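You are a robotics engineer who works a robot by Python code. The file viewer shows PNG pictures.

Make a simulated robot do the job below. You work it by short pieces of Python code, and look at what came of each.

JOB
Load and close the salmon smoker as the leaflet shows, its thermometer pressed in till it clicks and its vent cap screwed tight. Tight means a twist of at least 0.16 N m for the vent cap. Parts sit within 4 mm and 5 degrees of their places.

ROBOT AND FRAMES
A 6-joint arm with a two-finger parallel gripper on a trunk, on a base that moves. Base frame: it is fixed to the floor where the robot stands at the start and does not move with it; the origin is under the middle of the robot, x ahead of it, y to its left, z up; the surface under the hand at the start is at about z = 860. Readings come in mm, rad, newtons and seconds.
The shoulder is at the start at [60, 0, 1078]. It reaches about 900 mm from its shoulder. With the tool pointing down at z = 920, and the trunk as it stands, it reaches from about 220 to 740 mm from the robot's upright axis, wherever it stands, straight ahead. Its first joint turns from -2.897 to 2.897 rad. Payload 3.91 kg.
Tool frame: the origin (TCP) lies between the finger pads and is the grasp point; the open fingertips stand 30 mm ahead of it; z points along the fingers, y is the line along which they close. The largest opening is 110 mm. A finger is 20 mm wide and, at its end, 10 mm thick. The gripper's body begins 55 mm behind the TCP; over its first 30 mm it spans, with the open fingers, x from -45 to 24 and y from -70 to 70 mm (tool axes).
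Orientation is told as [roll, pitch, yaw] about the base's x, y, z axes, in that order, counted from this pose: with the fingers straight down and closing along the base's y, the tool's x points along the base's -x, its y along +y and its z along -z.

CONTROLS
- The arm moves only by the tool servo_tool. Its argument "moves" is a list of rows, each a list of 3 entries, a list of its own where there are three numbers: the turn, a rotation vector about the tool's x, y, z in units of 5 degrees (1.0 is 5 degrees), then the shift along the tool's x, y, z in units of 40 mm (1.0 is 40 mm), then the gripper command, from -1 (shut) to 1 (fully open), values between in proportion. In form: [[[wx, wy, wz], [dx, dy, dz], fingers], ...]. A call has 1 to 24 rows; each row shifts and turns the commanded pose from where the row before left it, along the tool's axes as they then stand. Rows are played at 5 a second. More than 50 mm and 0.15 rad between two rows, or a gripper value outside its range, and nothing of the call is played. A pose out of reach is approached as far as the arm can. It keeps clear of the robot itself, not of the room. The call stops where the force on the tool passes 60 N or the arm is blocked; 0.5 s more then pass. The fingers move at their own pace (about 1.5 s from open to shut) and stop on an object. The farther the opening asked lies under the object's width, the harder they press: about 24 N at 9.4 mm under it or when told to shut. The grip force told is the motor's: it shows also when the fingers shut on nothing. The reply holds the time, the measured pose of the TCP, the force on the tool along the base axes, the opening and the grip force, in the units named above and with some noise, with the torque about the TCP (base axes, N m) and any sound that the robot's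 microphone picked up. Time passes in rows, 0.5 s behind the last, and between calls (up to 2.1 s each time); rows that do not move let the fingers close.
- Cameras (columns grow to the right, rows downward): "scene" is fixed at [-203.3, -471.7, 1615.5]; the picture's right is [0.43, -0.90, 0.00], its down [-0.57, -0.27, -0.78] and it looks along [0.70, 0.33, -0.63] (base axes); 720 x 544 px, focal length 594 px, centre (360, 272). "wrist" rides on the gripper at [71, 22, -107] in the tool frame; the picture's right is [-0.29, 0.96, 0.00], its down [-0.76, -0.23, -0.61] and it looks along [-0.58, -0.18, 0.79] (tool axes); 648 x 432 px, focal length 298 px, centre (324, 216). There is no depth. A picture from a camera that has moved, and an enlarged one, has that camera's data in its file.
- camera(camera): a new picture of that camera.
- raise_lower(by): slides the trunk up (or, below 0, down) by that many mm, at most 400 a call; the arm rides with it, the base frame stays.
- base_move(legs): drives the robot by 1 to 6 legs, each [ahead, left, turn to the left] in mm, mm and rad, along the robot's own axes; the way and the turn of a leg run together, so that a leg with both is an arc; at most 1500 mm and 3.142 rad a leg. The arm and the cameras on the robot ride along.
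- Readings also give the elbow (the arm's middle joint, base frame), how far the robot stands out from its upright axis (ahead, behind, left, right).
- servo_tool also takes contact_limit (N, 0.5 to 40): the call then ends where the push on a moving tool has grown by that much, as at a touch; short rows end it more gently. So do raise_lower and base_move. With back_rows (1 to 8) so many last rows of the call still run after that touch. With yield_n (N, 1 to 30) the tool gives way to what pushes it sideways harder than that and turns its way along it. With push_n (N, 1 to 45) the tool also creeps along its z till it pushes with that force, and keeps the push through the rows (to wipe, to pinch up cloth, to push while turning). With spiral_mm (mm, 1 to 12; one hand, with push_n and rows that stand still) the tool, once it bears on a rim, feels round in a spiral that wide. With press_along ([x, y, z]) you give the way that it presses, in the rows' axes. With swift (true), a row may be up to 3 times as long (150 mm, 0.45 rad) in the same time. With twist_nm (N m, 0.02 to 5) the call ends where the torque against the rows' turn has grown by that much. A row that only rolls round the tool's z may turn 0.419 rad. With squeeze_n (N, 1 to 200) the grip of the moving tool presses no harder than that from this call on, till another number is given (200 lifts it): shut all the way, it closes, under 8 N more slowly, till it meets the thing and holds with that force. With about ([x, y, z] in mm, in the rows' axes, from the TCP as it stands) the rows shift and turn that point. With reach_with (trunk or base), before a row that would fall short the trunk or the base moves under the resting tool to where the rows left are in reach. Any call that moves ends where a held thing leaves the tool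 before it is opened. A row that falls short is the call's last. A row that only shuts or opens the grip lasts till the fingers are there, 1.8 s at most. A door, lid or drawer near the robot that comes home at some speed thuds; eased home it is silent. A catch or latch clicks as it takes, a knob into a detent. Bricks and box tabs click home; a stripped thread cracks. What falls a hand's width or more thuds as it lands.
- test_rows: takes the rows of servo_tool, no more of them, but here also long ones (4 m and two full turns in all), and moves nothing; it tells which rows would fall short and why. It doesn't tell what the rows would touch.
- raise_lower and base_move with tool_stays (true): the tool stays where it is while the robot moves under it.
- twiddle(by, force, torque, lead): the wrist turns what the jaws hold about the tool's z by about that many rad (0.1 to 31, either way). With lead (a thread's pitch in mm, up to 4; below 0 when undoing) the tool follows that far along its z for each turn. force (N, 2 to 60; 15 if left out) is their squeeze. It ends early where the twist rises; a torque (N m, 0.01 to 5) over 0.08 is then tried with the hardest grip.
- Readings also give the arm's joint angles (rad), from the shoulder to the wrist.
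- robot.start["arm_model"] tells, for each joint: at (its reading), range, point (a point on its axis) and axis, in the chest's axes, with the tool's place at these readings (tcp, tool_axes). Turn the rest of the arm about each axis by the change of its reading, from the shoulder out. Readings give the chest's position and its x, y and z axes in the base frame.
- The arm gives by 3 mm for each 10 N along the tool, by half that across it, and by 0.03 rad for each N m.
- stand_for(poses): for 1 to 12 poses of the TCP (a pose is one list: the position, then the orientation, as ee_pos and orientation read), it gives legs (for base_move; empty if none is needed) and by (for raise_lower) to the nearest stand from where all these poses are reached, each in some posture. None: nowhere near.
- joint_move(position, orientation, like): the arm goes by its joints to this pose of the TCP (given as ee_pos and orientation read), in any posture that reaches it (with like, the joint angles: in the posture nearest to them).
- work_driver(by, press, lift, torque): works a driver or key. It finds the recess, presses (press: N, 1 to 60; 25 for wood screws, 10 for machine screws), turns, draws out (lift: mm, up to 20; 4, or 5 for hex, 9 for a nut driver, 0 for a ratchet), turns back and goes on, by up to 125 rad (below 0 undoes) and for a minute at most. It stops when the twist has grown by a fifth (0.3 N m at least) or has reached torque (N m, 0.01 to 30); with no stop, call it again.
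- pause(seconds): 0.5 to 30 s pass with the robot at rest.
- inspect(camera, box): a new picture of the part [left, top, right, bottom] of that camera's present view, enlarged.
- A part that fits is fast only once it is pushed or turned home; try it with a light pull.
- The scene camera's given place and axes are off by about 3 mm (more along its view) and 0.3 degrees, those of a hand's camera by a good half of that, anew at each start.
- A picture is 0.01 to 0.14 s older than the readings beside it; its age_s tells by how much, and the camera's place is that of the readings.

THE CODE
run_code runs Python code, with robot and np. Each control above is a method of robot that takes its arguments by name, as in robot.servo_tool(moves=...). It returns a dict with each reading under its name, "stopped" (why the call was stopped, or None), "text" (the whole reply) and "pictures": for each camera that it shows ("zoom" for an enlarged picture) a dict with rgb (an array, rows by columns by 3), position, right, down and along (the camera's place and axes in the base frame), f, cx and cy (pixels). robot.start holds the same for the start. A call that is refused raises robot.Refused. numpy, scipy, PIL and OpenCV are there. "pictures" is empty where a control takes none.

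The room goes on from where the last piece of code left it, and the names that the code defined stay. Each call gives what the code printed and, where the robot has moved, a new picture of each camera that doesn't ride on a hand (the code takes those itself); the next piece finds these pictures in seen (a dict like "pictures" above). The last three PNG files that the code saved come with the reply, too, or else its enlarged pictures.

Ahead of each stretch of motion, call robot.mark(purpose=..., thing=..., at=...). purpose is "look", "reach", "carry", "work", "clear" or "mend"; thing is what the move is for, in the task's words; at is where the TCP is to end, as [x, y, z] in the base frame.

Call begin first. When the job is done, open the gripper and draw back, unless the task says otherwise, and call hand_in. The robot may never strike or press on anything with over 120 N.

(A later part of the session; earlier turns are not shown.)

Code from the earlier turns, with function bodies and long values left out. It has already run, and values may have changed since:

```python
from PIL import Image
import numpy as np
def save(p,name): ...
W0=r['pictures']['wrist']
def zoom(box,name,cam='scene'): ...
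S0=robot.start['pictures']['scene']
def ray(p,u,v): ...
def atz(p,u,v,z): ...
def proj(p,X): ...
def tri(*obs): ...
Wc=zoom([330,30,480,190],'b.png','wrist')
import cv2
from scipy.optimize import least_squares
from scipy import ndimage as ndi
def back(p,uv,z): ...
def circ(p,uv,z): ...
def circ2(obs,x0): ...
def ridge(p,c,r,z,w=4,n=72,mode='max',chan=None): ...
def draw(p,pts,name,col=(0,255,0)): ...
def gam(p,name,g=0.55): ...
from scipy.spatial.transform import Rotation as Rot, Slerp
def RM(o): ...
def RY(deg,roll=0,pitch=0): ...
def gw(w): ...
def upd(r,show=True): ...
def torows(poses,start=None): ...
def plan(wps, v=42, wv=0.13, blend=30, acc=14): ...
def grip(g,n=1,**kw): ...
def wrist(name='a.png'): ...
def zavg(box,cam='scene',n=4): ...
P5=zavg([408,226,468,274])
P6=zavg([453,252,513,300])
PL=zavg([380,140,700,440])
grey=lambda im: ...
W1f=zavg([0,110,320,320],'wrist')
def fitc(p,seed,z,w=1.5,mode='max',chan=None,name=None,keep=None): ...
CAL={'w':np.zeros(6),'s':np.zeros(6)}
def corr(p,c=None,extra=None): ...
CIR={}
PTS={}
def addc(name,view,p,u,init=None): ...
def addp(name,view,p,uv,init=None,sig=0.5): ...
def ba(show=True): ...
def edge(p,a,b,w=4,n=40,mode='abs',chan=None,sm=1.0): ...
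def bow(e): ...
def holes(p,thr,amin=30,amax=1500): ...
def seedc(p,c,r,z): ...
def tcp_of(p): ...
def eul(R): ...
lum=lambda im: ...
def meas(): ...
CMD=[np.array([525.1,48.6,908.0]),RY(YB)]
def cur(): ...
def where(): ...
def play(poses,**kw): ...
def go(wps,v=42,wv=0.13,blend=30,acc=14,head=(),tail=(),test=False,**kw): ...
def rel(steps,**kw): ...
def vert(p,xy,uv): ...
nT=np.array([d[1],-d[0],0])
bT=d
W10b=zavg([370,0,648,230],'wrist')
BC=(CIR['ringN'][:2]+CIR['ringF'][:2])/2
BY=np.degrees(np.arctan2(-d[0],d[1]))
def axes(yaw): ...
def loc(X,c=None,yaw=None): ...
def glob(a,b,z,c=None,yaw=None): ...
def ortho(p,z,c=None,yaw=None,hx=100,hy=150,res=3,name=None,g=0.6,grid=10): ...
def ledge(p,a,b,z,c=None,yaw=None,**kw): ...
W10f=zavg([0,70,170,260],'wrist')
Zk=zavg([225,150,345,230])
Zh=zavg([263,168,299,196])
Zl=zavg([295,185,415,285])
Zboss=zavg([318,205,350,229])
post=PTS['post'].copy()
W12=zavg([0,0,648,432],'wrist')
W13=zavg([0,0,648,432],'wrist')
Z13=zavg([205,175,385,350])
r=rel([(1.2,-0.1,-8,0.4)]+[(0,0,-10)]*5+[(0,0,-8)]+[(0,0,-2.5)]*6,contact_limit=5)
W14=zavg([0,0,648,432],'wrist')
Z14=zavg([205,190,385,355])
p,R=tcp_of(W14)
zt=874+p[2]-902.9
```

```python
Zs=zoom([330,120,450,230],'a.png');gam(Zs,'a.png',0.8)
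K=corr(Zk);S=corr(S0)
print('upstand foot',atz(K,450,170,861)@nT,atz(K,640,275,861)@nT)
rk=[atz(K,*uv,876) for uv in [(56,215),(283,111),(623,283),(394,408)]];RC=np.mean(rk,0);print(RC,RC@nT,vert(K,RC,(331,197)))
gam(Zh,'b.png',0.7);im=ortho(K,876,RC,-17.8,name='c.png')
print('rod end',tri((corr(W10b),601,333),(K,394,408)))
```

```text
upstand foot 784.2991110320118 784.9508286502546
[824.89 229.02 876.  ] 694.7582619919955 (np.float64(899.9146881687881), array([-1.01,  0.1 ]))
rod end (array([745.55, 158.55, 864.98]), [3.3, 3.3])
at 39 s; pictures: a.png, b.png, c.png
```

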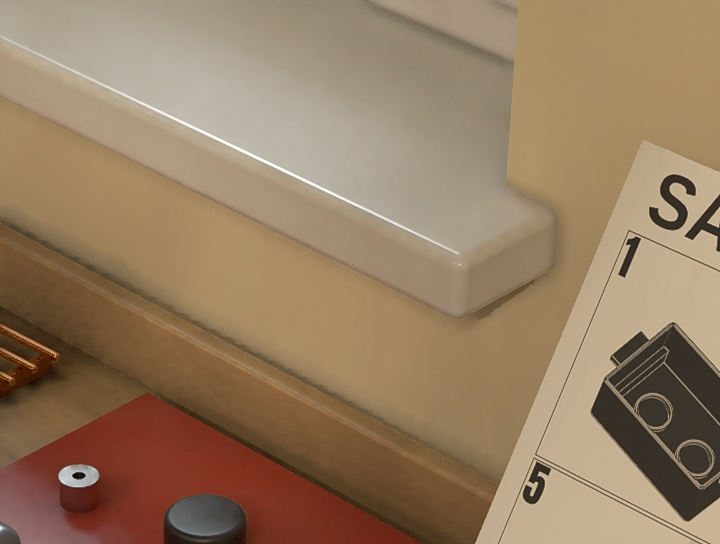

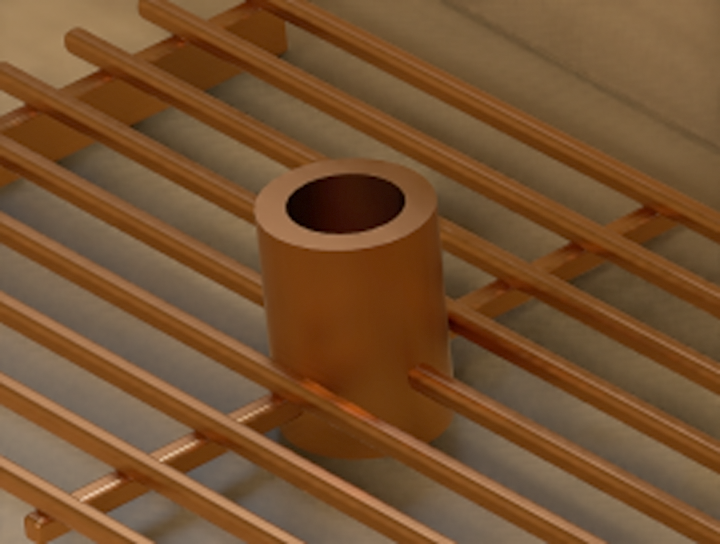

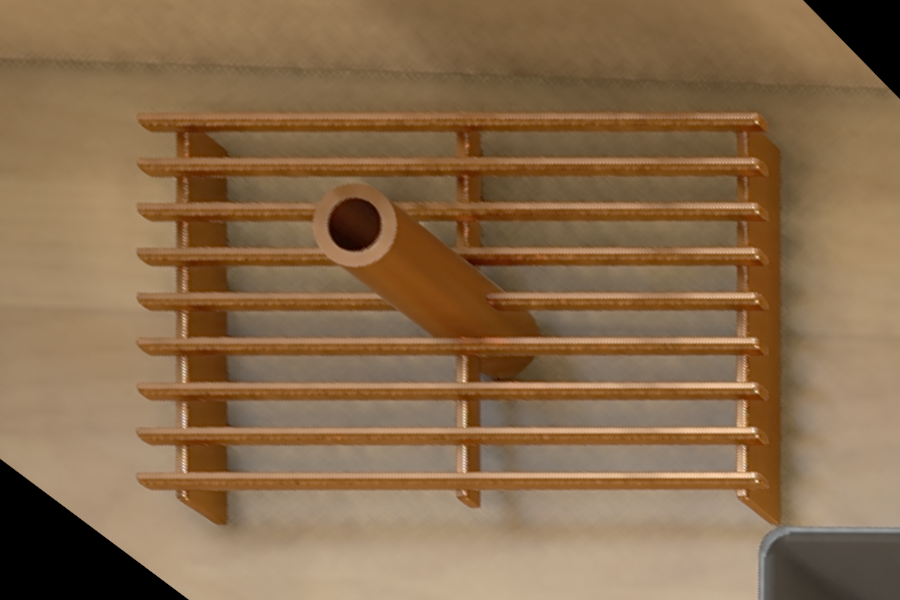

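```python
def ata(p,u,v,a):
    o,d=ray(p,u,v);return o+d*(a-o@nT)/(d@nT)
s_=corr(Zs)
for aw in (797,805,815):
    j=ata(s_,553,214,aw);j2=ata(s_,553,268,aw);f=atz(s_,460,259,j[2]);f2=atz(s_,457,318,j2[2]);print(aw,j,j2[2],f,f@nT,f@bT,f2@nT)
print('rack b',RC@bT,'knob',np.array([723,-26,0])@nT,np.array([723,-26,0])@bT)
# wrist links' size from the last scene picture
Zw=zoom([215,130,375,290],'a.png');gam(Zw,'a.png',0.6)
p,R=meas();w=corr(Zw);im=(255*(np.asarray(Zw['rgb'])/255.)**.6).astype(np.uint8).copy()
ex,ey=axes(-18.17)
for dz in (55,85,115,150,205):
    for a in np.linspace(0,6.28,60):
        u,v=proj(w,p+[45*np.cos(a),45*np.sin(a),dz]);cv2.circle(im,(int(u),int(v)),1,(0,255,0),-1)
Image.fromarray(im).save('a.png')
```

```text
797 [ 795.23 -147.02 1041.31] 1017.6414047742459 [ 745.96 -126.66 1041.31] 743.7237130026301 139.1772049994895 740.1529235668099
805 [ 804.92 -143.87 1035.74] 1011.8422382692482 [ 755.17 -123.31 1035.74] 751.2090621463842 145.5103605742596 747.6037787556703
815 [ 817.03 -139.92 1028.78] 1004.5932801380013 [ 766.69 -119.12 1028.78] 760.5657485760772 153.4268050427226 756.9173477417452
rack b 500.2068509110776 knob 687.3652893368511 225.6855312483879
at 39 s; pictures: a.png
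```

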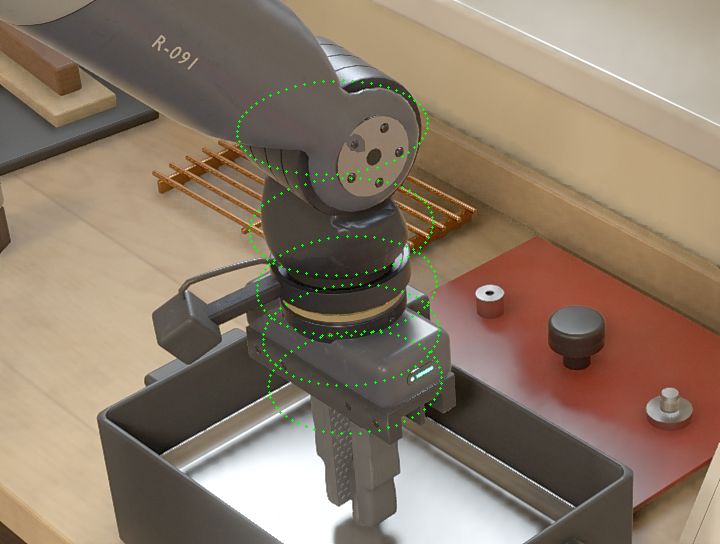

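```python
RR=RY(-17.8,0,-15);zt_=RR[:,2];print(zt_)
gp=np.array([RC[0],RC[1],890.5])-21.5*zt_;pre=gp-75*zt_;print(gp,pre,pre@nT)
def frontmost(poses):
    pts=np.array([[-45,y,z] for y in(-70,70) for z in(-55,-85,-110,-250)]+[[-10,y,30] for y in(-40,40)])
    out=[]
    for p,R,g in poses:
        X=p+pts@R.T;m=(X[:,2]>990)&(X[:,2]<1250);out.append((X[m]@nT).max() if m.any() else 0)
    return np.round(out)
wp=[([509.2,-1.4,1018],RY(BY),gw(45)),([720,170,1018],RR,gw(48)),(pre,RR,gw(48))]
print(frontmost(plan(wp+[(gp,RR,None)])))
go(wp+[(gp,RR,None)],test=True)
robot.mark(purpose='clear',thing='drip tray',at=[509,-1,1018])
grip(gw(40))
robot.mark(purpose='reach',thing='rack',at=list(map(float,gp)))
r=go(wp)
W15=zavg([0,0,648,432],'wrist');gam(W15,'a.png',0.8)
W15h=zavg([270,85,380,175],'wrist');gam(W15h,'b.png',0.8)
Z15=zavg([205,200,385,355]);gam(Z15,'c.png',0.8)
```

```text
[ 0.25 -0.08 -0.97]
[819.59 230.72 911.27] [801.11 236.65 983.71] 669.8048003482689
[526. 526. 530. 546. 564. 583. 602. 621. 639. 659. 678. 697. 711. 710.
 714.]
15 every row is in reach
t 39.7 pos [508.8, -1.6, 936.9] ori [  0.     0.11 -18.16] F [0.0, 0.1, -0.4] T [0.0, -0.02, 0.02] w 39.8 0.0 stop None
   > mean force: [0.25, 0.01, -0.49]
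   > joints allow a turn about the tool's z of: [3.142, -2.793]
t 43.4 pos [800.1, 239.0, 983.3] ori [  0.   -15.01 -17.65] F [0.6, 0.0, 0.4] T [0.01, 0.03, -0.03] w 48.7 0.0 stop None
   > joints allow a turn about the tool's z of: [2.443, -3.491]
tcp [800.83 239.01 983.45] [ -0.02 -15.   -17.58]  cmd [801.11 236.65 983.71] [  0.  -15.  -17.8]
at 43 s; pictures: scene, a.png, b.png, c.png
```

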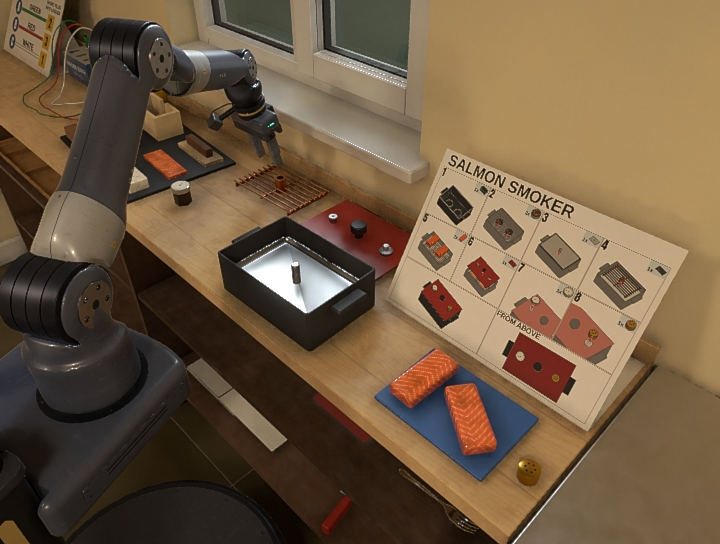

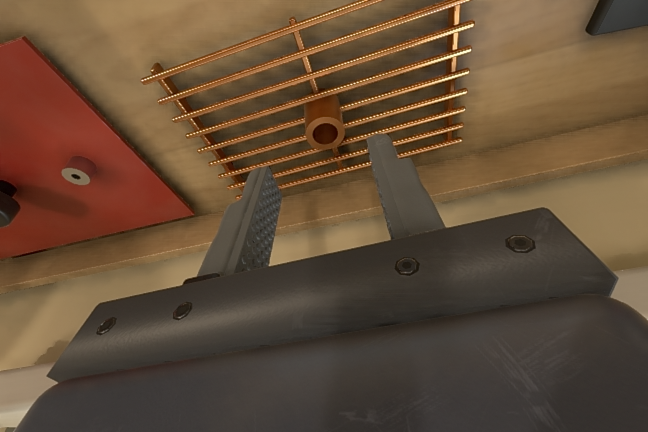

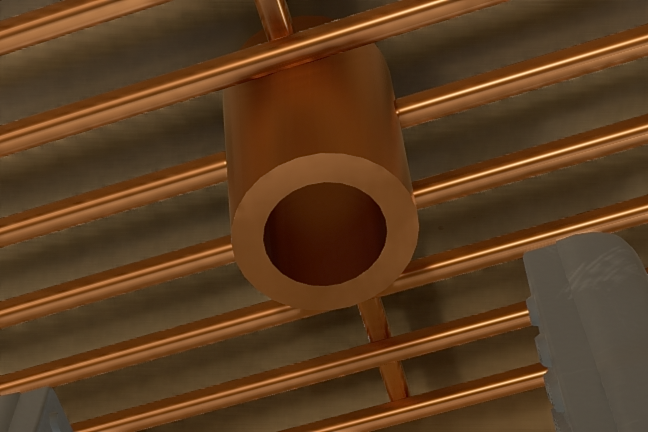

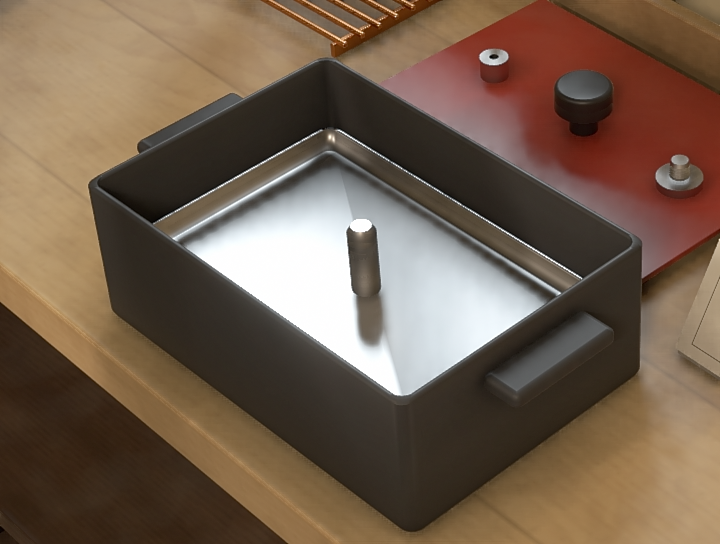

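```python
red=lambda im:im[...,0]
uh=fitc(W15h,[(264,236),(325,182),(387,232),(325,286),(283,197)],900,w=1.5,mode='rise',chan=red)
uhs=fitc(Zh,[(286,207),(345,174),(405,201),(345,233)],900,w=1.5,mode='rise',chan=red)
addc('hub','15',W15h,uh,[825,229,900,9]);addc('hub','s',Zh,uhs)
W15b=zavg([50,145,110,195],'wrist');gam(W15b,'a.png',0.8);gam(Zboss,'b.png',0.8)
ba(False);print(CAL,CIR['hub'])
hub=CIR['hub'].copy()
print(ledge(W15,(150,80),(360,5),876,hub,-17.8,w=3,mode='max'),ledge(W15,(170,98),(455,2),876,hub,-17.8,w=3,mode='max'))
print('rod end',tri((corr(W15),143,81.5),(K,394,408)),'lid corner',tri((corr(W15),193,215),(corr(Zl),317,79)))
w=corr(W15);print('sill',[(a,ata(w,640,269,a)[2],ata(w,5,373,a)[2]) for a in (797,805,815)])
Zp2=zavg([278,253,314,289]);gam(Zp2,'c.png',0.8)
W15l=zavg([0,20,220,270],'wrist')
```

```text
{'w': array([ 0.83, -0.52, -1.33, -0.02,  0.05, -0.07]), 's': array([-0.42,  1.41, -6.1 , -0.1 , -0.2 , -0.08])} [828.05 231.1  897.9    8.87]
('a', -61.76, 'mid', -61.76, 'yaw', -0.02, 'sd', 0.0) ('a', -44.02, 'mid', -44.03, 'yaw', 0.01, 'sd', 0.0)
rod end (array([739.26, 151.14, 873.76]), [0.2, 0.2]) lid corner (array([845.31,  61.74, 873.03]), [0.2, 0.2])
sill [(797, np.float64(988.6553069629268), np.float64(991.83187196972)), (805, np.float64(985.8274420727122), np.float64(989.1164019263734)), (815, np.float64(982.2926109599439), np.float64(985.7220643721902))]
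at 43 s; pictures: a.png, b.png, c.png
```

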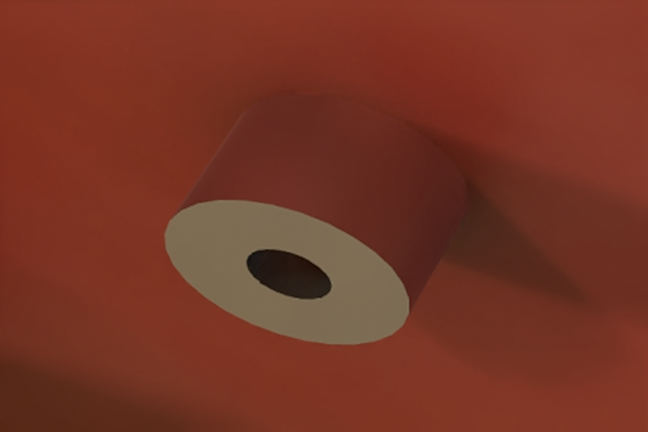

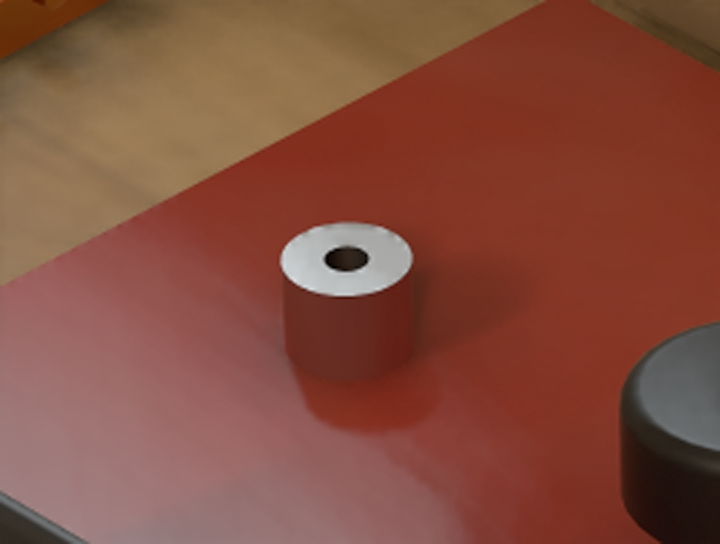

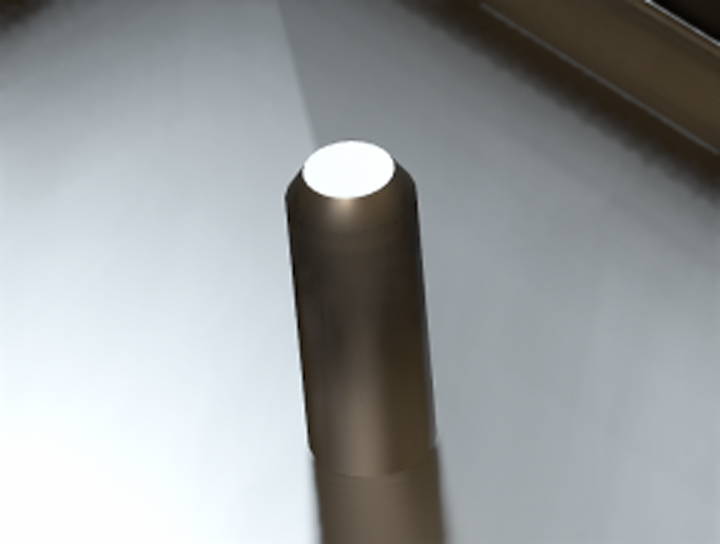

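```python
addp('boss','15',W15b,(289,274),[750,49,887],0.1);addp('boss','s',Zboss,(346.5,258.5),sig=0.3);ba(False);print(PTS,CIR['hub'],CAL)
hub=CIR['hub'].copy()
pt=atz(corr(Zp2),349,169.5,PTS['post'][2]+34.2);print('post in box',pt,loc(pt))
CMD[0]=CMD[0]+[0,1.0,0]
gp=np.array([hub[0],hub[1],888.7])-21.5*zt_
robot.mark(purpose='reach',thing='rack',at=list(map(float,gp)))
r=go([(gp,RR,gw(44))],v=28,acc=10,tail=[-1])
W16=zavg([0,0,648,432],'wrist');W16h=zavg([260,115,390,215],'wrist');gam(W16h,'a.png',0.8)
p16,R16=tcp_of(W16h)
u=fitc(W16h,seedc(corr(W16h),hub,8.87,hub[2]),hub[2],w=2.5,mode='rise',chan=red);c,s=circ(corr(W16h),u,hub[2]);print(c,s)
hubT=R16.T@(np.array([c[0],c[1],hub[2]])-p16);print(hubT)
assert 23<r['grip_width']<29
tg=np.array([pt[0],pt[1],1000])-RY(BY,0,-15)@hubT;print(tg)
robot.mark(purpose='carry',thing='rack',at=[float(tg[0]),float(tg[1]),947])
r=go([(gp+[-10,0,122],None,None),([tg[0],tg[1],gp[2]+122],RY(BY,0,-15),None),(tg,None,None)],v=34,acc=9,blend=25)
W17=zavg([0,0,648,432],'wrist');gam(W17,'b.png',0.8);W17h=zavg([250,90,400,215],'wrist');gam(W17h,'c.png',0.8)
```

```text
{'cap': array([ 316.6 , -486.08,  883.02]), 'post': array([613.41, 271.02, 908.06]), 'dial': array([685.36, 412.23, 908.23]), 'boss': array([751.18,  49.15, 886.84])} [828.07 231.1  897.88   8.87] {'w': array([ 0.83, -0.52, -1.32, -0.02,  0.06, -0.07]), 's': array([-0.39,  1.42, -6.07, -0.1 , -0.2 , -0.08])}
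post in box [509.08  -0.31 942.26] [-0.29 -0.07]
t 45.5 pos [822.2, 232.6, 909.7] ori [ -0.23 -14.9  -17.53] F [-0.6, -0.1, 0.4] T [0.0, -0.01, -0.01] w 26.5 24.2 stop None
   > joints allow a turn about the tool's z of: [2.443, -3.491]
tcp [822.33 233.52 909.39] [ -0.2  -14.87 -17.52]  cmd [822.77 232.8  909.47] [  0.  -15.  -17.8]
[826.82 233.81   8.77] 0.028469282185434434
[-1.33  0.75 11.94]
[ 504.69    0.35 1011.19]
t 50.3 pos [505.2, -0.4, 1011.2] ori [ -0.11 -15.01 -17.93] F [-0.2, 0.2, -3.3] T [0.03, -0.01, -0.03] w 26.5 24.2 stop None
   > joints allow a turn about the tool's z of: [3.142, -2.793]
tcp [ 505.37    0.59 1011.2 ] [ -0.03 -14.98 -17.97]  cmd [ 504.69    0.35 1011.19] [  0.   -15.   -18.27]
at 50 s; pictures: scene, a.png, b.png, c.png
```

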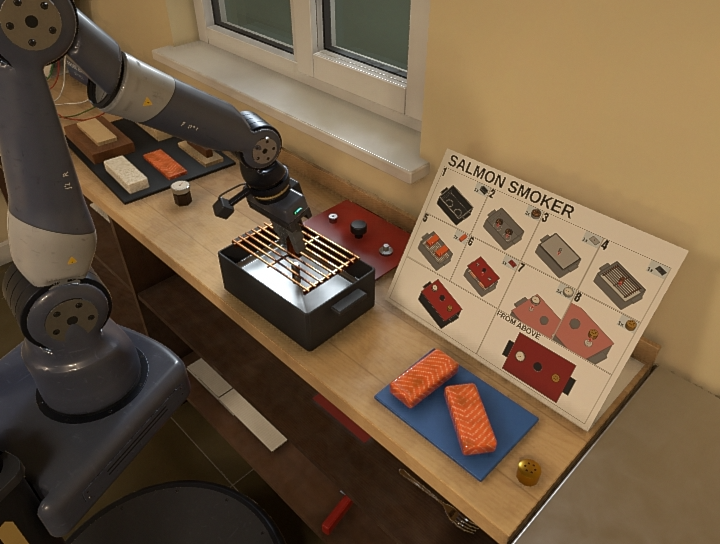

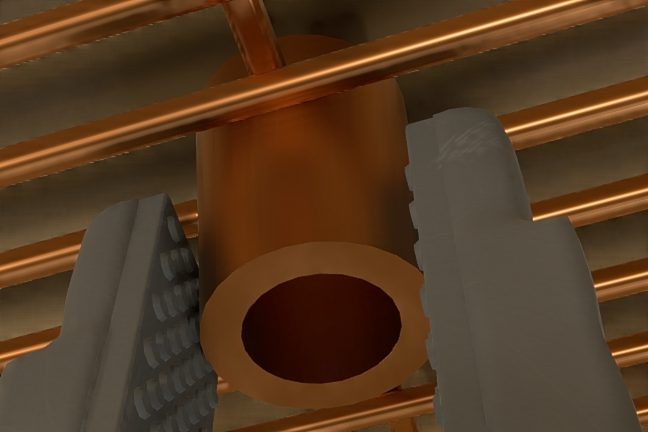

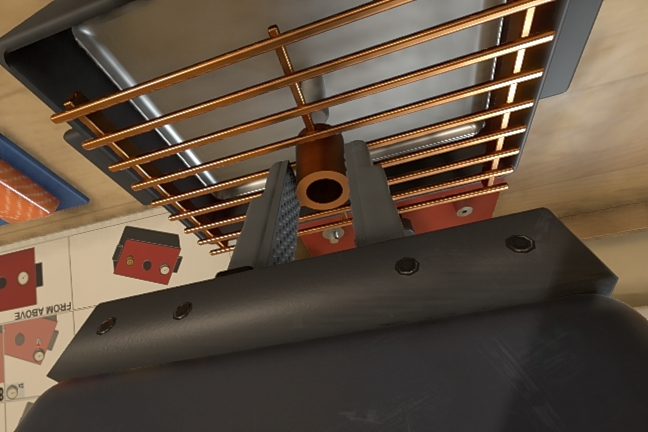

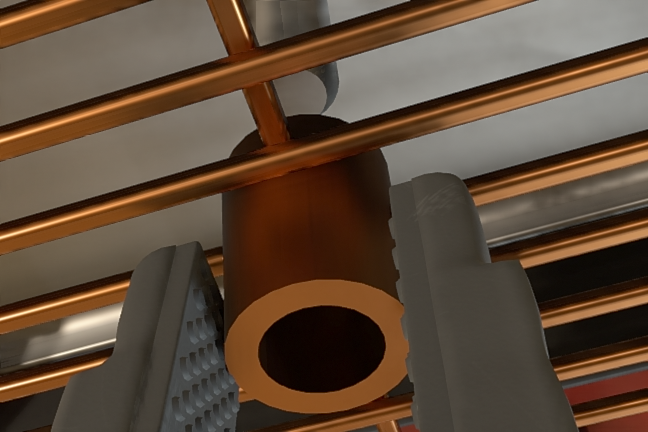

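```python
def ring3(c,r,z,n=40): return np.array([[c[0]+r*np.cos(a),c[1]+r*np.sin(a),z] for a in np.linspace(0,2*np.pi,n,endpoint=False)])
def over(p,X,name,g=0.7):
    q=dict(p);q['rgb']=255*(np.asarray(p['rgb'])/255.)**g;draw(q,proj(corr(p),X),name)
W17p=zavg([275,90,365,150],'wrist');p,R=tcp_of(W17h);hz=(p+R@hubT)[2]
u=fitc(W17h,seedc(corr(W17h),p+R@hubT,8.8,hz),hz,w=2.5,mode='rise',chan=red)
for z in (hz,hz-1.4): c,s=circ(corr(W17h),u,z);print(z,c,loc(c),s)
hz-=1.4
X=np.vstack([ring3(c,13.5,hz),ring3(c,13.5,hz-36),ring3(pt,5.5,942.2)])
over(W17p,X,'a.png')
Z17=zavg([272,232,322,282]);over(Z17,X,'b.png')
print(ledge(W17,(60,117),(400,2),hz-24,w=3,mode='max'),ledge(W17,(95,143),(400,43),hz-24,w=3,mode='max'))
im=ortho(corr(zavg([205,190,385,355])),hz-24,name='c.png')
W17l=zavg([100,215,195,295],'wrist')
```

```text
999.9966590189312 [509.92   0.96   8.75] [0.12 1.4 ] 0.03372217512770614
998.5966590189312 [511.23   0.2    8.88] [1.6  1.09] 0.034212551260318066
('a', -59.0, 'mid', -59.19, 'yaw', -0.61, 'sd', 0.4) ('a', -44.23, 'mid', -44.23, 'yaw', 0.0, 'sd', 0.03)
at 50 s; pictures: a.png, b.png, c.png
```

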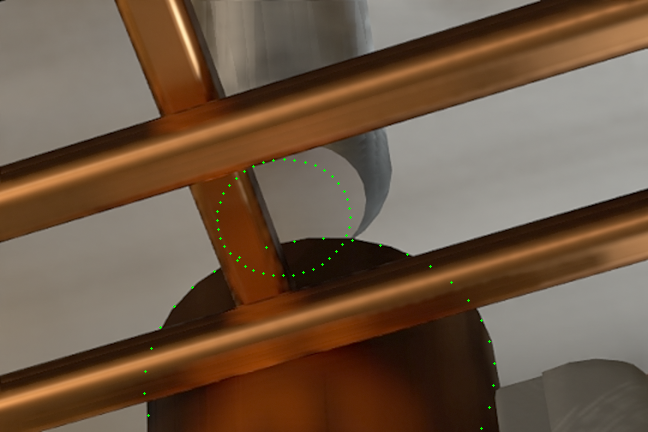

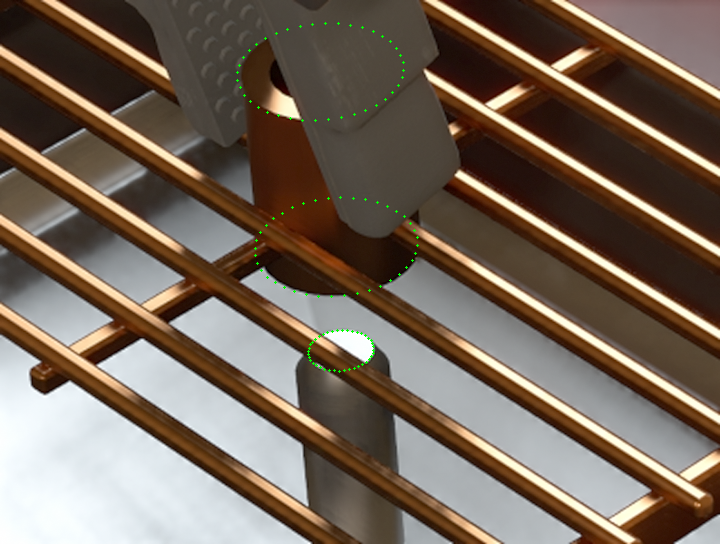

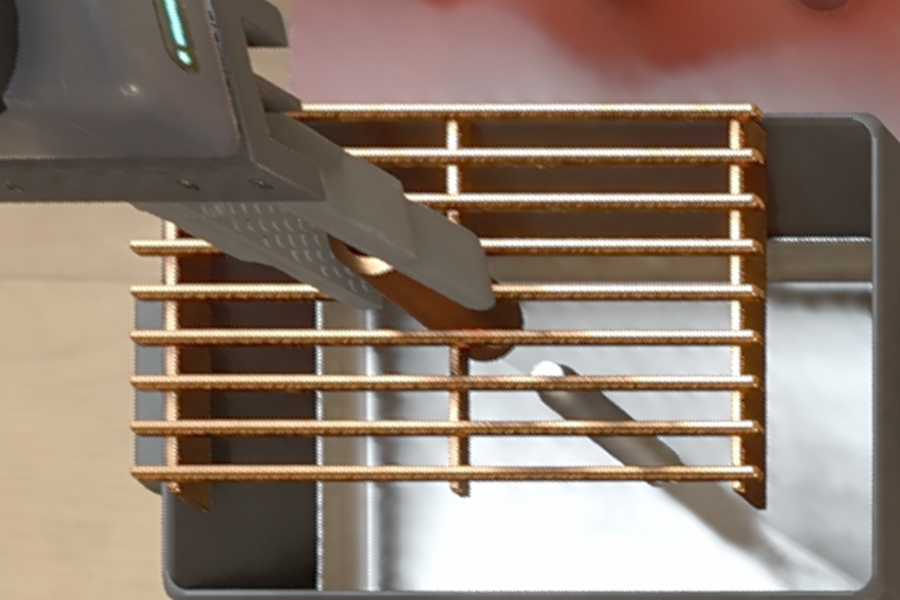

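```python
ex,ey=axes(BY);d=-1.9*ex-0.1*ey
r=rel([(d[0],d[1],-7,-0.1),(0,0,-8),(0,0,-4),(0,0,-4),(0,0,-4),(0,0,-10),(0,0,-10),(0,0,-10)]+[(0,0,-2.5)]*6,contact_limit=6)
W18=zavg([0,0,648,432],'wrist');gam(W18,'a.png',0.8);W18h=zavg([260,115,390,225],'wrist');gam(W18h,'b.png',0.7)
Z18=zavg([205,200,385,355]);gam(Z18,'c.png',0.8)
```

```text
t 54.2 pos [504.7, 1.2, 947.7] ori [ -0.06 -15.07 -18.39] F [-0.4, 0.4, -1.8] T [-0.08, 0.05, 0.02] w 26.5 24.6 stop stopped in row 13: the force on the tool changed by as much as was asked; the commanded pose now lies on the row's line, as far along as the tool got
   > joints allow a turn about the tool's z of: [3.142, -2.793]
   > stopped in row 13: the force on the tool changed by as much as was asked; the commanded pose now lies on the row's line, as far along as the tool got
tcp [504.57   1.32 948.38] [ -0.06 -15.05 -18.43]  cmd [504.57   1.32 948.38] [ -0.06 -15.05 -18.43]
at 54 s; pictures: scene, a.png, b.png, c.png
```

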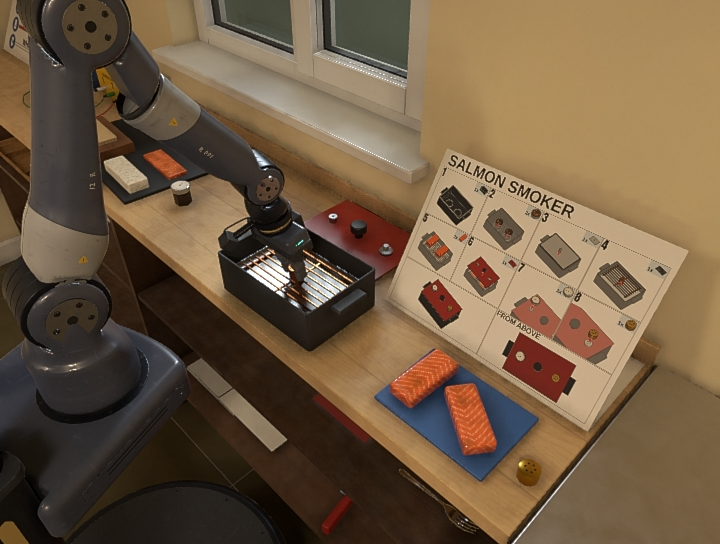

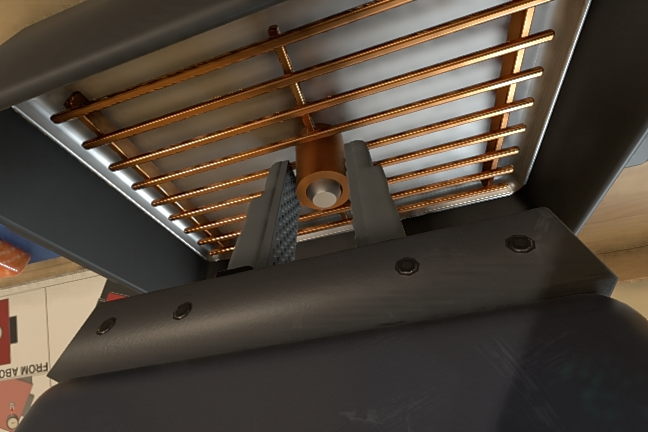

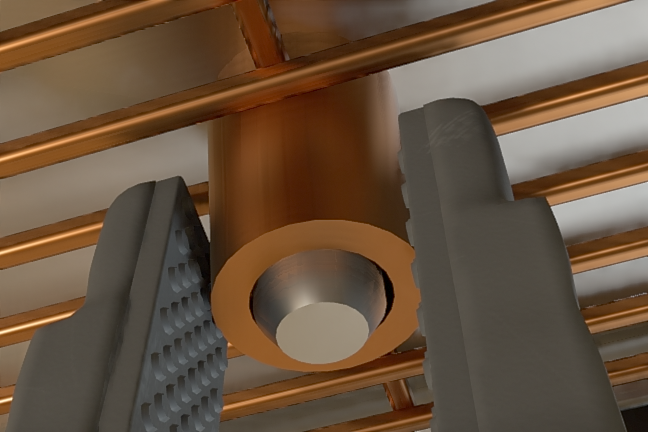

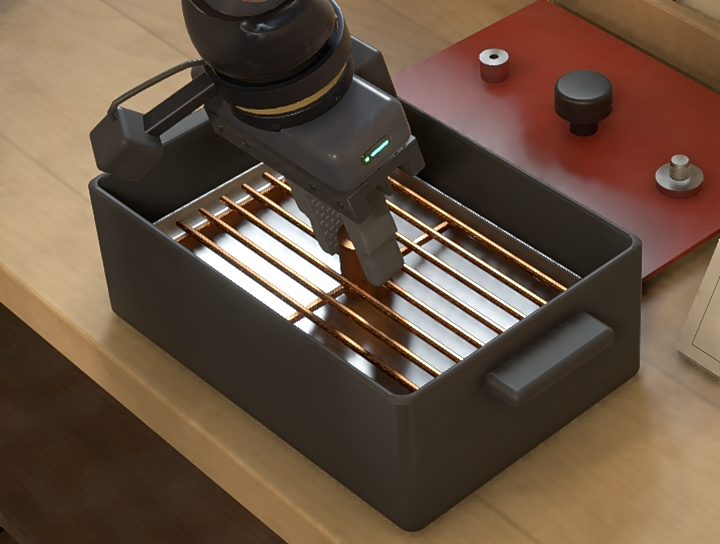

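```python
# leaflet plane from its four corners (a rectangle whose foot is near the bench top)
Lp=corr(PL)
cuv=np.array([(113,290),(483,528),(663,202),(217,14)],float)
def lcorn(x):
    R=Rot.from_rotvec(x[3:6]).as_matrix();return x[:3]+np.array([[0,0,0],[x[6],0,0],[x[6],x[7],0],[0,x[7],0]])@R.T,R
Ri=np.stack([-bT,nT*.5+[0,0,.866],np.cross(-bT,nT*.5+[0,0,.866])],1)
def line_fit(e):
    c=np.median(e,0);t=e[-1]-e[0];a0=np.arctan2(t[1],t[0])
    s=least_squares(lambda x:(e-c)@[-np.sin(x[0]),np.cos(x[0])]-x[1],[a0,0],loss='cauchy',f_scale=0.3);n=np.array([-np.sin(s.x[0]),np.cos(s.x[0])]);return np.array([*n,-(n@c+s.x[1])])
def quad(p,c,tr=0.15,**kw):
    c=np.array(c,float);ls=[line_fit(edge(p,c[i]+(c[(i+1)%4]-c[i])*tr,c[i]+(c[(i+1)%4]-c[i])*(1-tr),**kw)) for i in range(4)]
    o=[np.cross(ls[i-1],ls[i]) for i in range(4)];return np.array([x[:2]/x[2] for x in o])
cq=quad(PL,cuv,w=5);print(cq)
s=least_squares(lambda x:np.r_[(proj(Lp,lcorn(x)[0])-cq).ravel(),lcorn(x)[0][:2,2]-863],[582,-155,863,*Rot.from_matrix(Ri).as_rotvec(),424,290]);print(s.x,s.fun)
LO=s.x[:3];LR=lcorn(s.x)[1];print(LR)
def toleaf(p,uv):
    p=corr(p);out=[]
    for u,v in np.asarray(uv,float).reshape(-1,2):
        o,d=ray(p,u,v);X=o+d*((LO-o)@LR[:,2])/(d@LR[:,2]);out.append(((X-LO)@LR)[:2])
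    return np.array(out)
def rect(p,c,h=50,res=9,name=None,g=0.7):
    xx,yy=np.meshgrid(c[0]-h+(np.arange(2*h*res)+.5)/res,c[1]+h-(np.arange(2*h*res)+.5)/res)
    uv=proj(corr(p),LO+xx[...,None]*LR[:,0]+yy[...,None]*LR[:,1]).astype(np.float32)-.5
    im=cv2.remap(np.asarray(p['rgb'],np.float32),uv[...,0],uv[...,1],cv2.INTER_CUBIC)
    if name: Image.fromarray((255*(im.clip(0,255)/255)**g).astype(np.uint8)).save(name)
    return {'rgb':im}
o5=toleaf(P5,[(343,508)])[0];o6=toleaf(P6,[(347,511)])[0];c5=toleaf(P5,[(335,280)])[0];print(o5,o6,c5)
R5=rect(P5,c5,name='a.png');R6=rect(P6,c5+[o6[0]-o5[0],0],name='b.png')
```

```text
[[111.83 288.96]
 [479.9  528.91]
 [663.94 201.09]
 [224.42  14.55]]
[ 572.89 -152.93  863.03    0.7    -1.     -1.71  422.86  302.75] [-0.1  -0.07  0.25  0.17 -0.28 -0.03  0.16 -0.09  0.03 -0.03]
[[-0.34  0.47 -0.82]
 [-0.94 -0.17  0.29]
 [-0.    0.87  0.49]]
[77.93 99.64] [177.11  99.53] [ 60.58 131.15]
at 54 s; pictures: a.png, b.png
```

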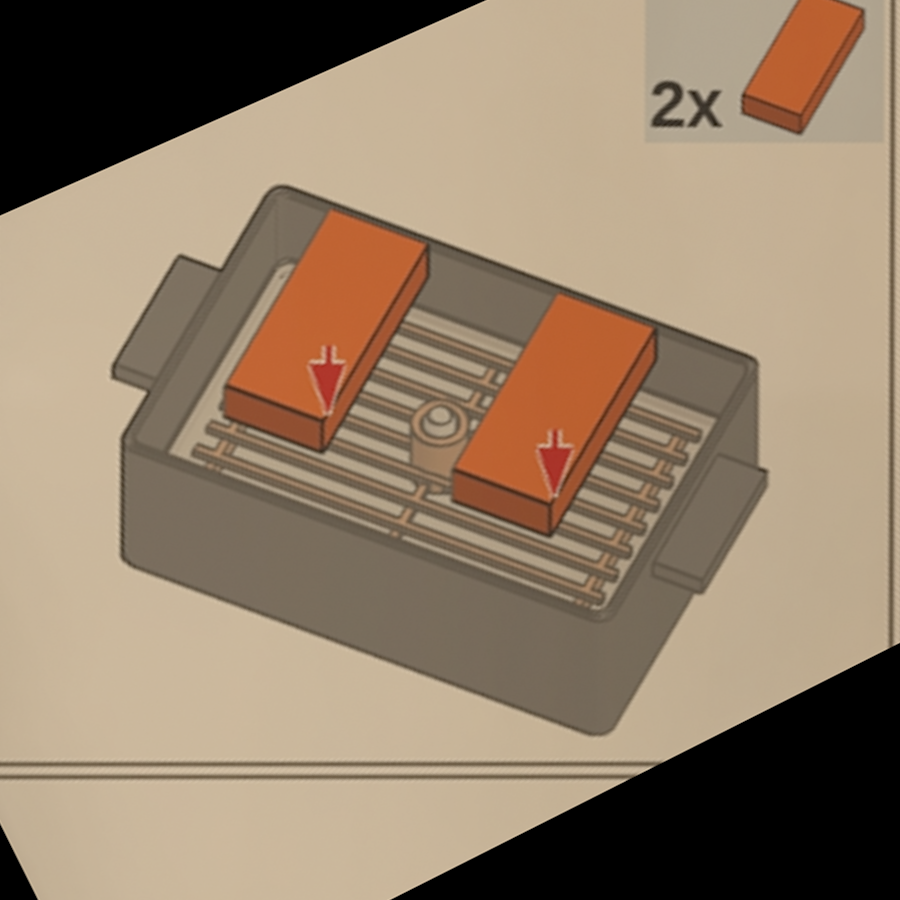

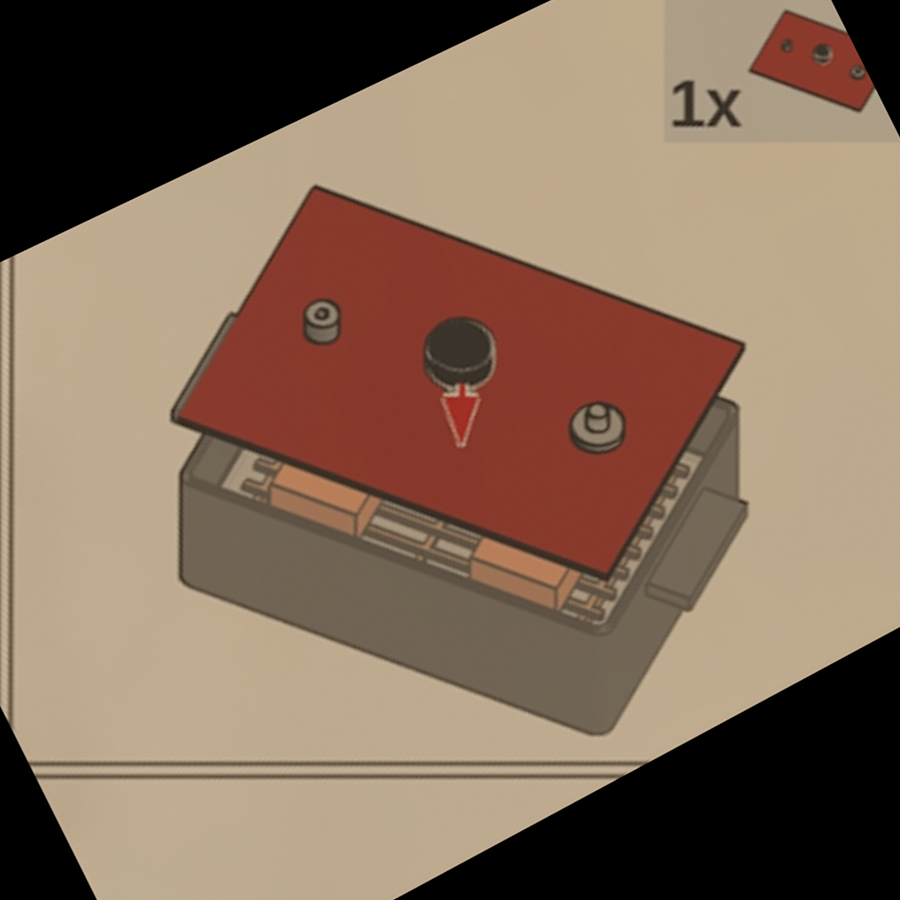

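```python
Zf=zavg([370,335,560,495]);F=corr(Zf)
for z in (885,889):
  for nm,cs in (('f1',[(107,165),(176,224),(339,98),(267,46)]),('f2',[(296,172),(357,384),(467,374),(396,164)])):
    Q=back(F,cs,z);print(z,nm,Q.mean(0),[round(float(np.linalg.norm(Q[i]-Q[i-1])),1) for i in range(4)],[round(float(np.degrees(np.arctan2(*(Q[i]-Q[i-1])[1::-1]))),1) for i in range(4)])
fc=np.array([400,-330.])
print('board',tri((corr(W1f),527,20),(F,52,208),(corr(Wc),208,54)))
ims=[ortho(corr(p),888,fc,0,hx=100,hy=130,res=3,g=0.9) for p in (W0,Zf)]
Image.fromarray(ims[0]).save('a.png');Image.fromarray(ims[1]).save('b.png')
Zf1=zavg([382,340,468,415]);save(Zf1,'c.png');Zf2=zavg([425,378,520,460])
```

```text
885 f1 [ 413.61 -293.25  885.  ] [112.0, 45.6, 113.1, 46.5] [158.1, -113.6, -22.4, 67.8]
885 f2 [ 367.84 -382.91  885.  ] [47.5, 115.2, 47.5, 115.1] [121.2, -148.2, -58.7, 31.8]
889 f1 [ 410.21 -294.24  889.  ] [111.4, 45.4, 112.5, 46.2] [158.1, -113.6, -22.4, 67.8]
889 f2 [ 364.69 -383.41  889.  ] [47.2, 114.6, 47.2, 114.5] [121.2, -148.2, -58.7, 31.8]
board (array([ 348.52, -232.45,  867.52]), [0.8, 0.9, 0.8])
at 54 s; pictures: a.png, b.png, c.png
```

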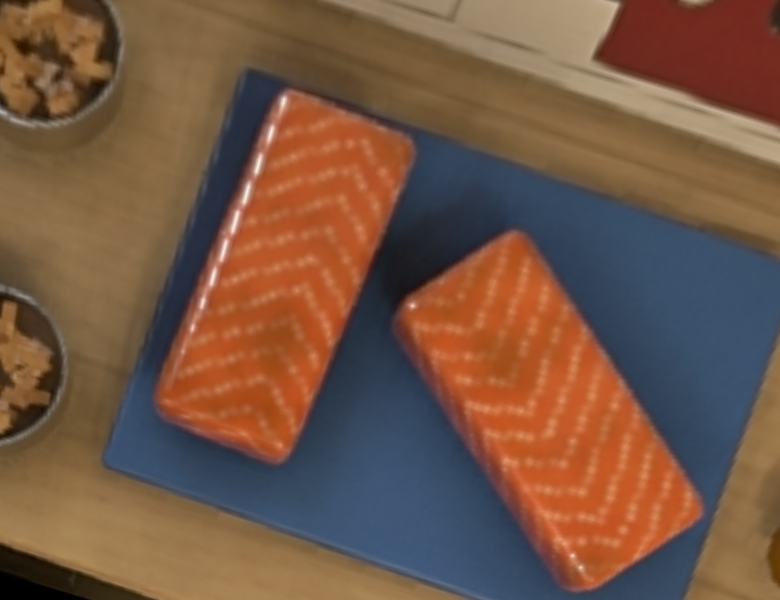

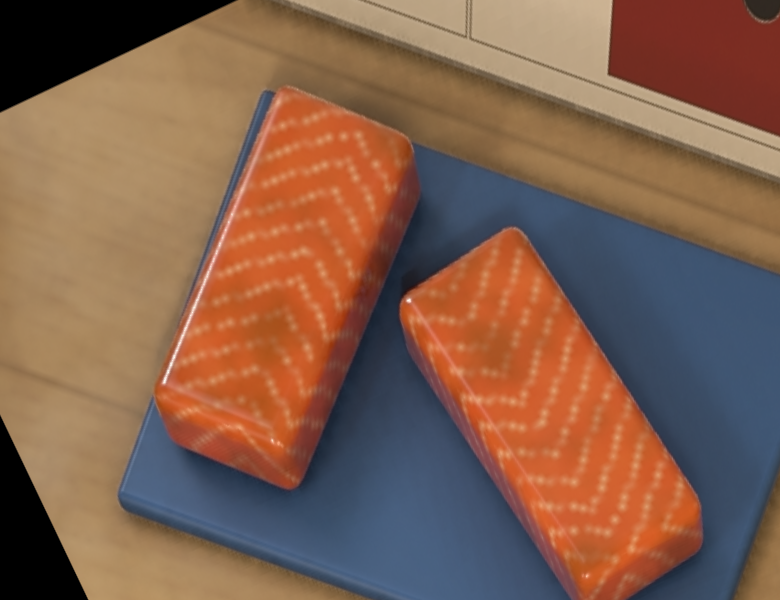

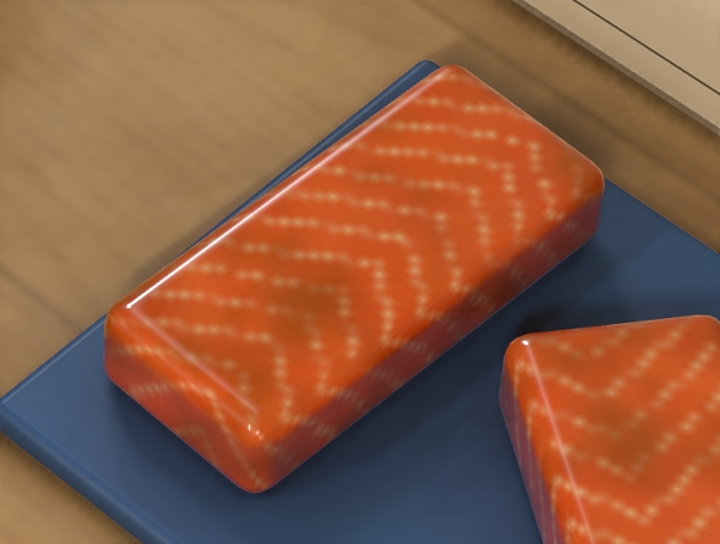

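```python
def sil(p,X,n=70,thr=0.52):
    im=np.asarray(p['rgb'],float);m=((im[...,1]<thr*im[...,0])&(im[...,0]>45)).astype(np.uint8)
    m=cv2.morphologyEx(m,cv2.MORPH_CLOSE,np.ones((5,5),np.uint8));m=ndi.binary_fill_holes(m)
    l,_=ndi.label(m);u,v=proj(corr(p),X);k=l[int(v),int(u)]
    c=max(cv2.findContours((l==k).astype(np.uint8),cv2.RETR_EXTERNAL,cv2.CHAIN_APPROX_NONE)[0],key=len)[:,0,:]+.5
    return c[np.linspace(0,len(c)-1,n).astype(int)]
def boxres(p,uv,c,yaw,dims,r):
    p=corr(p);R=Rot.from_euler('z',yaw,degrees=True).as_matrix();o=np.array(p['position'])
    d=back(p,uv,c[2])-o;dist=np.linalg.norm(d,axis=1);d/=dist[:,None]
    t=dist[:,None]+np.linspace(-35,35,141)[None];X=(o+d[:,None]*t[...,None]-c)@R
    q=np.abs(X)-(np.array(dims)/2-r);return (np.linalg.norm(np.maximum(q,0),axis=2)+np.minimum(q.max(2),0)-r).min(1)
FIL={}
for nm,c0,y0,views in (('f1',[411,-294,878.5],-22,[Zf1,W0,W10f,Wc]),('f2',[365.5,-383,878.5],31.8,[Zf2,W0])):
    ob=[(p,sil(p,c0)) for p in views]
    f=lambda x:np.concatenate([boxres(p,u,x[:3],x[3],x[4:7],x[7]) for p,u in ob])
    s=least_squares(f,[*c0,y0,115,49,20,3],loss='cauchy',f_scale=0.4);print(nm,s.x,np.median(np.abs(s.fun)));FIL[nm]=s.x
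def corners(x): return np.array([glob(a*x[4]/2,b*x[5]/2,x[2],x[:2],x[3]) for a,b in((1,1),(1,-1),(-1,-1),(-1,1))])
print('f2 in f1 frame',loc(corners(FIL['f2']),FIL['f1'][:2],FIL['f1'][3]))
print('cap in f2 frame',loc(PTS['cap'],FIL['f2'][:2],FIL['f2'][3]))
```

```text
f1 [ 407.62 -294.91  883.18  -22.47  110.17   47.43   17.35   -9.18] 0.6038771480956342
f2 [ 364.39 -383.82  880.62   33.13  112.92   45.2    17.63  -11.78] 0.4214099462128864
f2 in f1 frame [[   7.29  -39.33]
 [  44.58  -64.87]
 [ -19.22 -158.04]
 [ -56.51 -132.5 ]]
cap in f2 frame [-95.91 -59.52]
at 54 s; pictures: none, as the robot has not moved
```

```python
def sil(p,X,n=90):
    im=np.asarray(p['rgb'],float);ratio=im[...,1]/(im[...,0]+1)
    m=((ratio<0.58)&(im[...,0]>40)).astype(np.uint8)
    m=cv2.morphologyEx(m,cv2.MORPH_CLOSE,np.ones((3,3),np.uint8));m=ndi.binary_fill_holes(m)
    m=cv2.morphologyEx(m.astype(np.uint8),cv2.MORPH_OPEN,np.ones((3,3),np.uint8))
    l,_=ndi.label(m);u,v=proj(corr(p),X);k=l[int(v),int(u)]
    c=max(cv2.findContours((l==k).astype(np.uint8),cv2.RETR_EXTERNAL,cv2.CHAIN_APPROX_NONE)[0],key=len)[:,0,:]+.5
    return c[np.linspace(0,len(c)-1,n).astype(int)]
ob1=[(p,sil(p,[411,-294,878.5])) for p in [Zf1,W0,W10f,Wc]];ob2=[(p,sil(p,[365.5,-383,878.5])) for p in [Zf2,W0]]
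f=lambda x:np.concatenate([boxres(p,u,np.array([x[0],x[1],x[6]]),x[2],x[7:10],3) for p,u in ob1]+[boxres(p,u,np.array([x[3],x[4],x[6]]),x[5],x[7:10],3) for p,u in ob2])
s=least_squares(f,[411,-294,-22,365.5,-383,31.8,878.5,115,49,20],loss='cauchy',f_scale=0.4);print(s.x,np.median(np.abs(s.fun)))
x=s.x;FIL={'f1':np.r_[x[:2],x[6],x[2],x[7:10]],'f2':np.r_[x[3:5],x[6],x[5],x[7:10]]}
draw(Zf1,ob1[0][1],'a.png');draw(W0,np.vstack([ob1[1][1],ob2[1][1]]),'b.png');draw(Zf2,ob2[0][1],'c.png')
print('f2 in f1 frame',loc(corners(FIL['f2']),FIL['f1'][:2],FIL['f1'][3]))
```

```text
[ 407.66 -295.23  -22.64  362.69 -383.69   33.47  882.95  112.1    47.73
   21.01] 0.5997603713009811
f2 in f1 frame [[   4.    -39.12]
 [  43.62  -65.73]
 [ -18.89 -158.79]
 [ -58.51 -132.18]]
at 54 s; pictures: a.png, b.png, c.png
```

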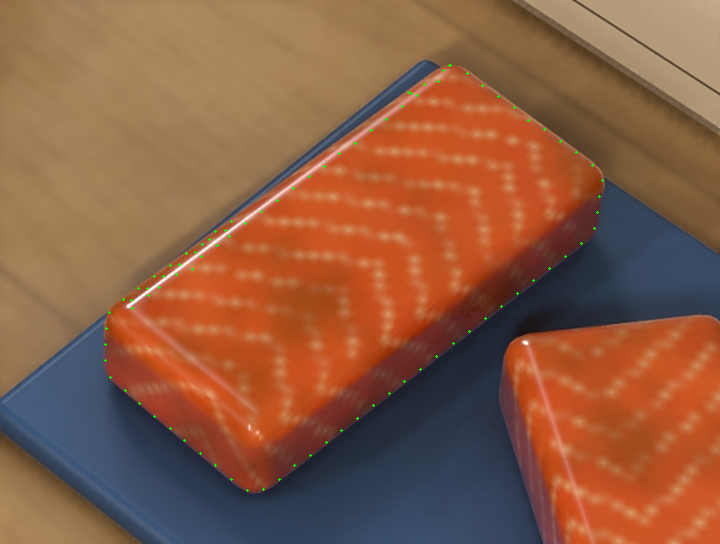

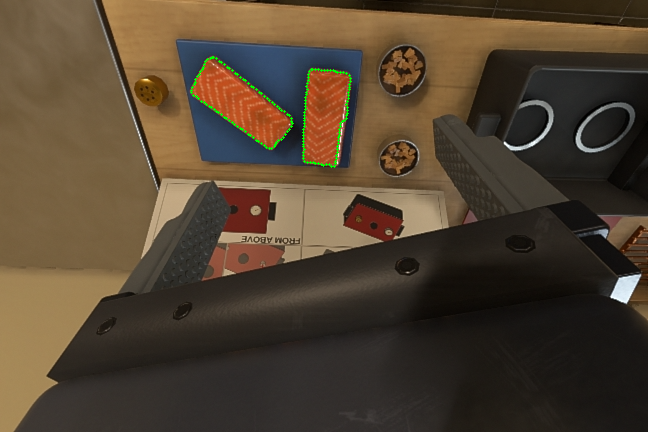

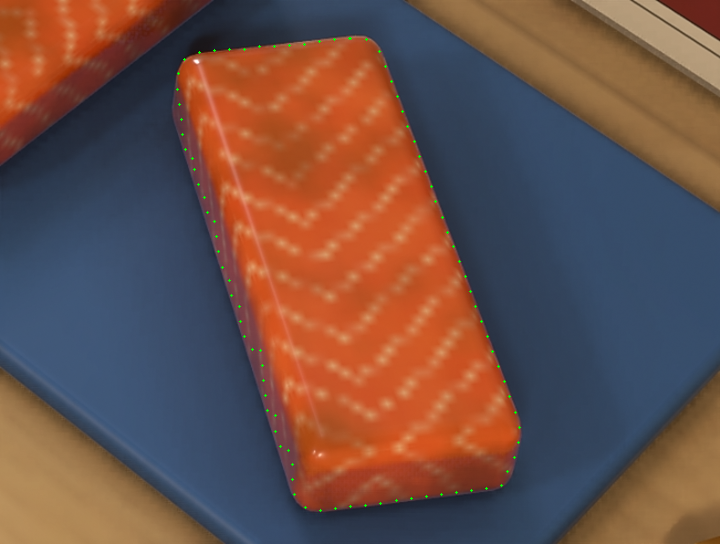

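```python
robot.mark(purpose='clear',thing='rack',at=[497,2,1015])
grip(gw(44))
robot.mark(purpose='reach',thing='salmon fillet',at=[365,-383.3,903])
wp=[([497,2,1018],RY(BY,0,-12),gw(50)),([385,-325,1018],RY(27),gw(72)),([365,-383.3,985],RY(32.5),gw(72))]
go(wp,test=True)
r=go(wp)
W19=zavg([0,0,648,432],'wrist');gam(W19,'a.png',0.8);W19f=zavg([180,0,470,215],'wrist');gam(W19f,'b.png',0.8)
Z19=zavg([205,200,385,355]);im=ortho(corr(Z19),912.5,name='c.png')
```

```text
t 55.0 pos [504.8, 1.3, 946.9] ori [ -0.06 -14.95 -18.39] F [0.5, -0.2, -0.5] T [0.0, 0.0, 0.01] w 43.7 0.1 stop None
   > mean force: [0.14, -0.26, -0.39]
   > joints allow a turn about the tool's z of: [3.142, -2.793]
14 every row is in reach
t 58.9 pos [364.0, -384.1, 982.9] ori [ 0.06 -0.17 32.89] F [-0.5, 0.0, -0.5] T [0.0, 0.0, 0.0] w 71.6 0.0 stop None
   > joints allow a turn about the tool's z of: [4.712, -1.222]
tcp [ 364.53 -384.46  982.85] [ 0.1  -0.19 32.92]  cmd [ 365.  -383.3  985. ] [ 0.   0.  32.5]
at 59 s; pictures: scene, a.png, b.png, c.png
```

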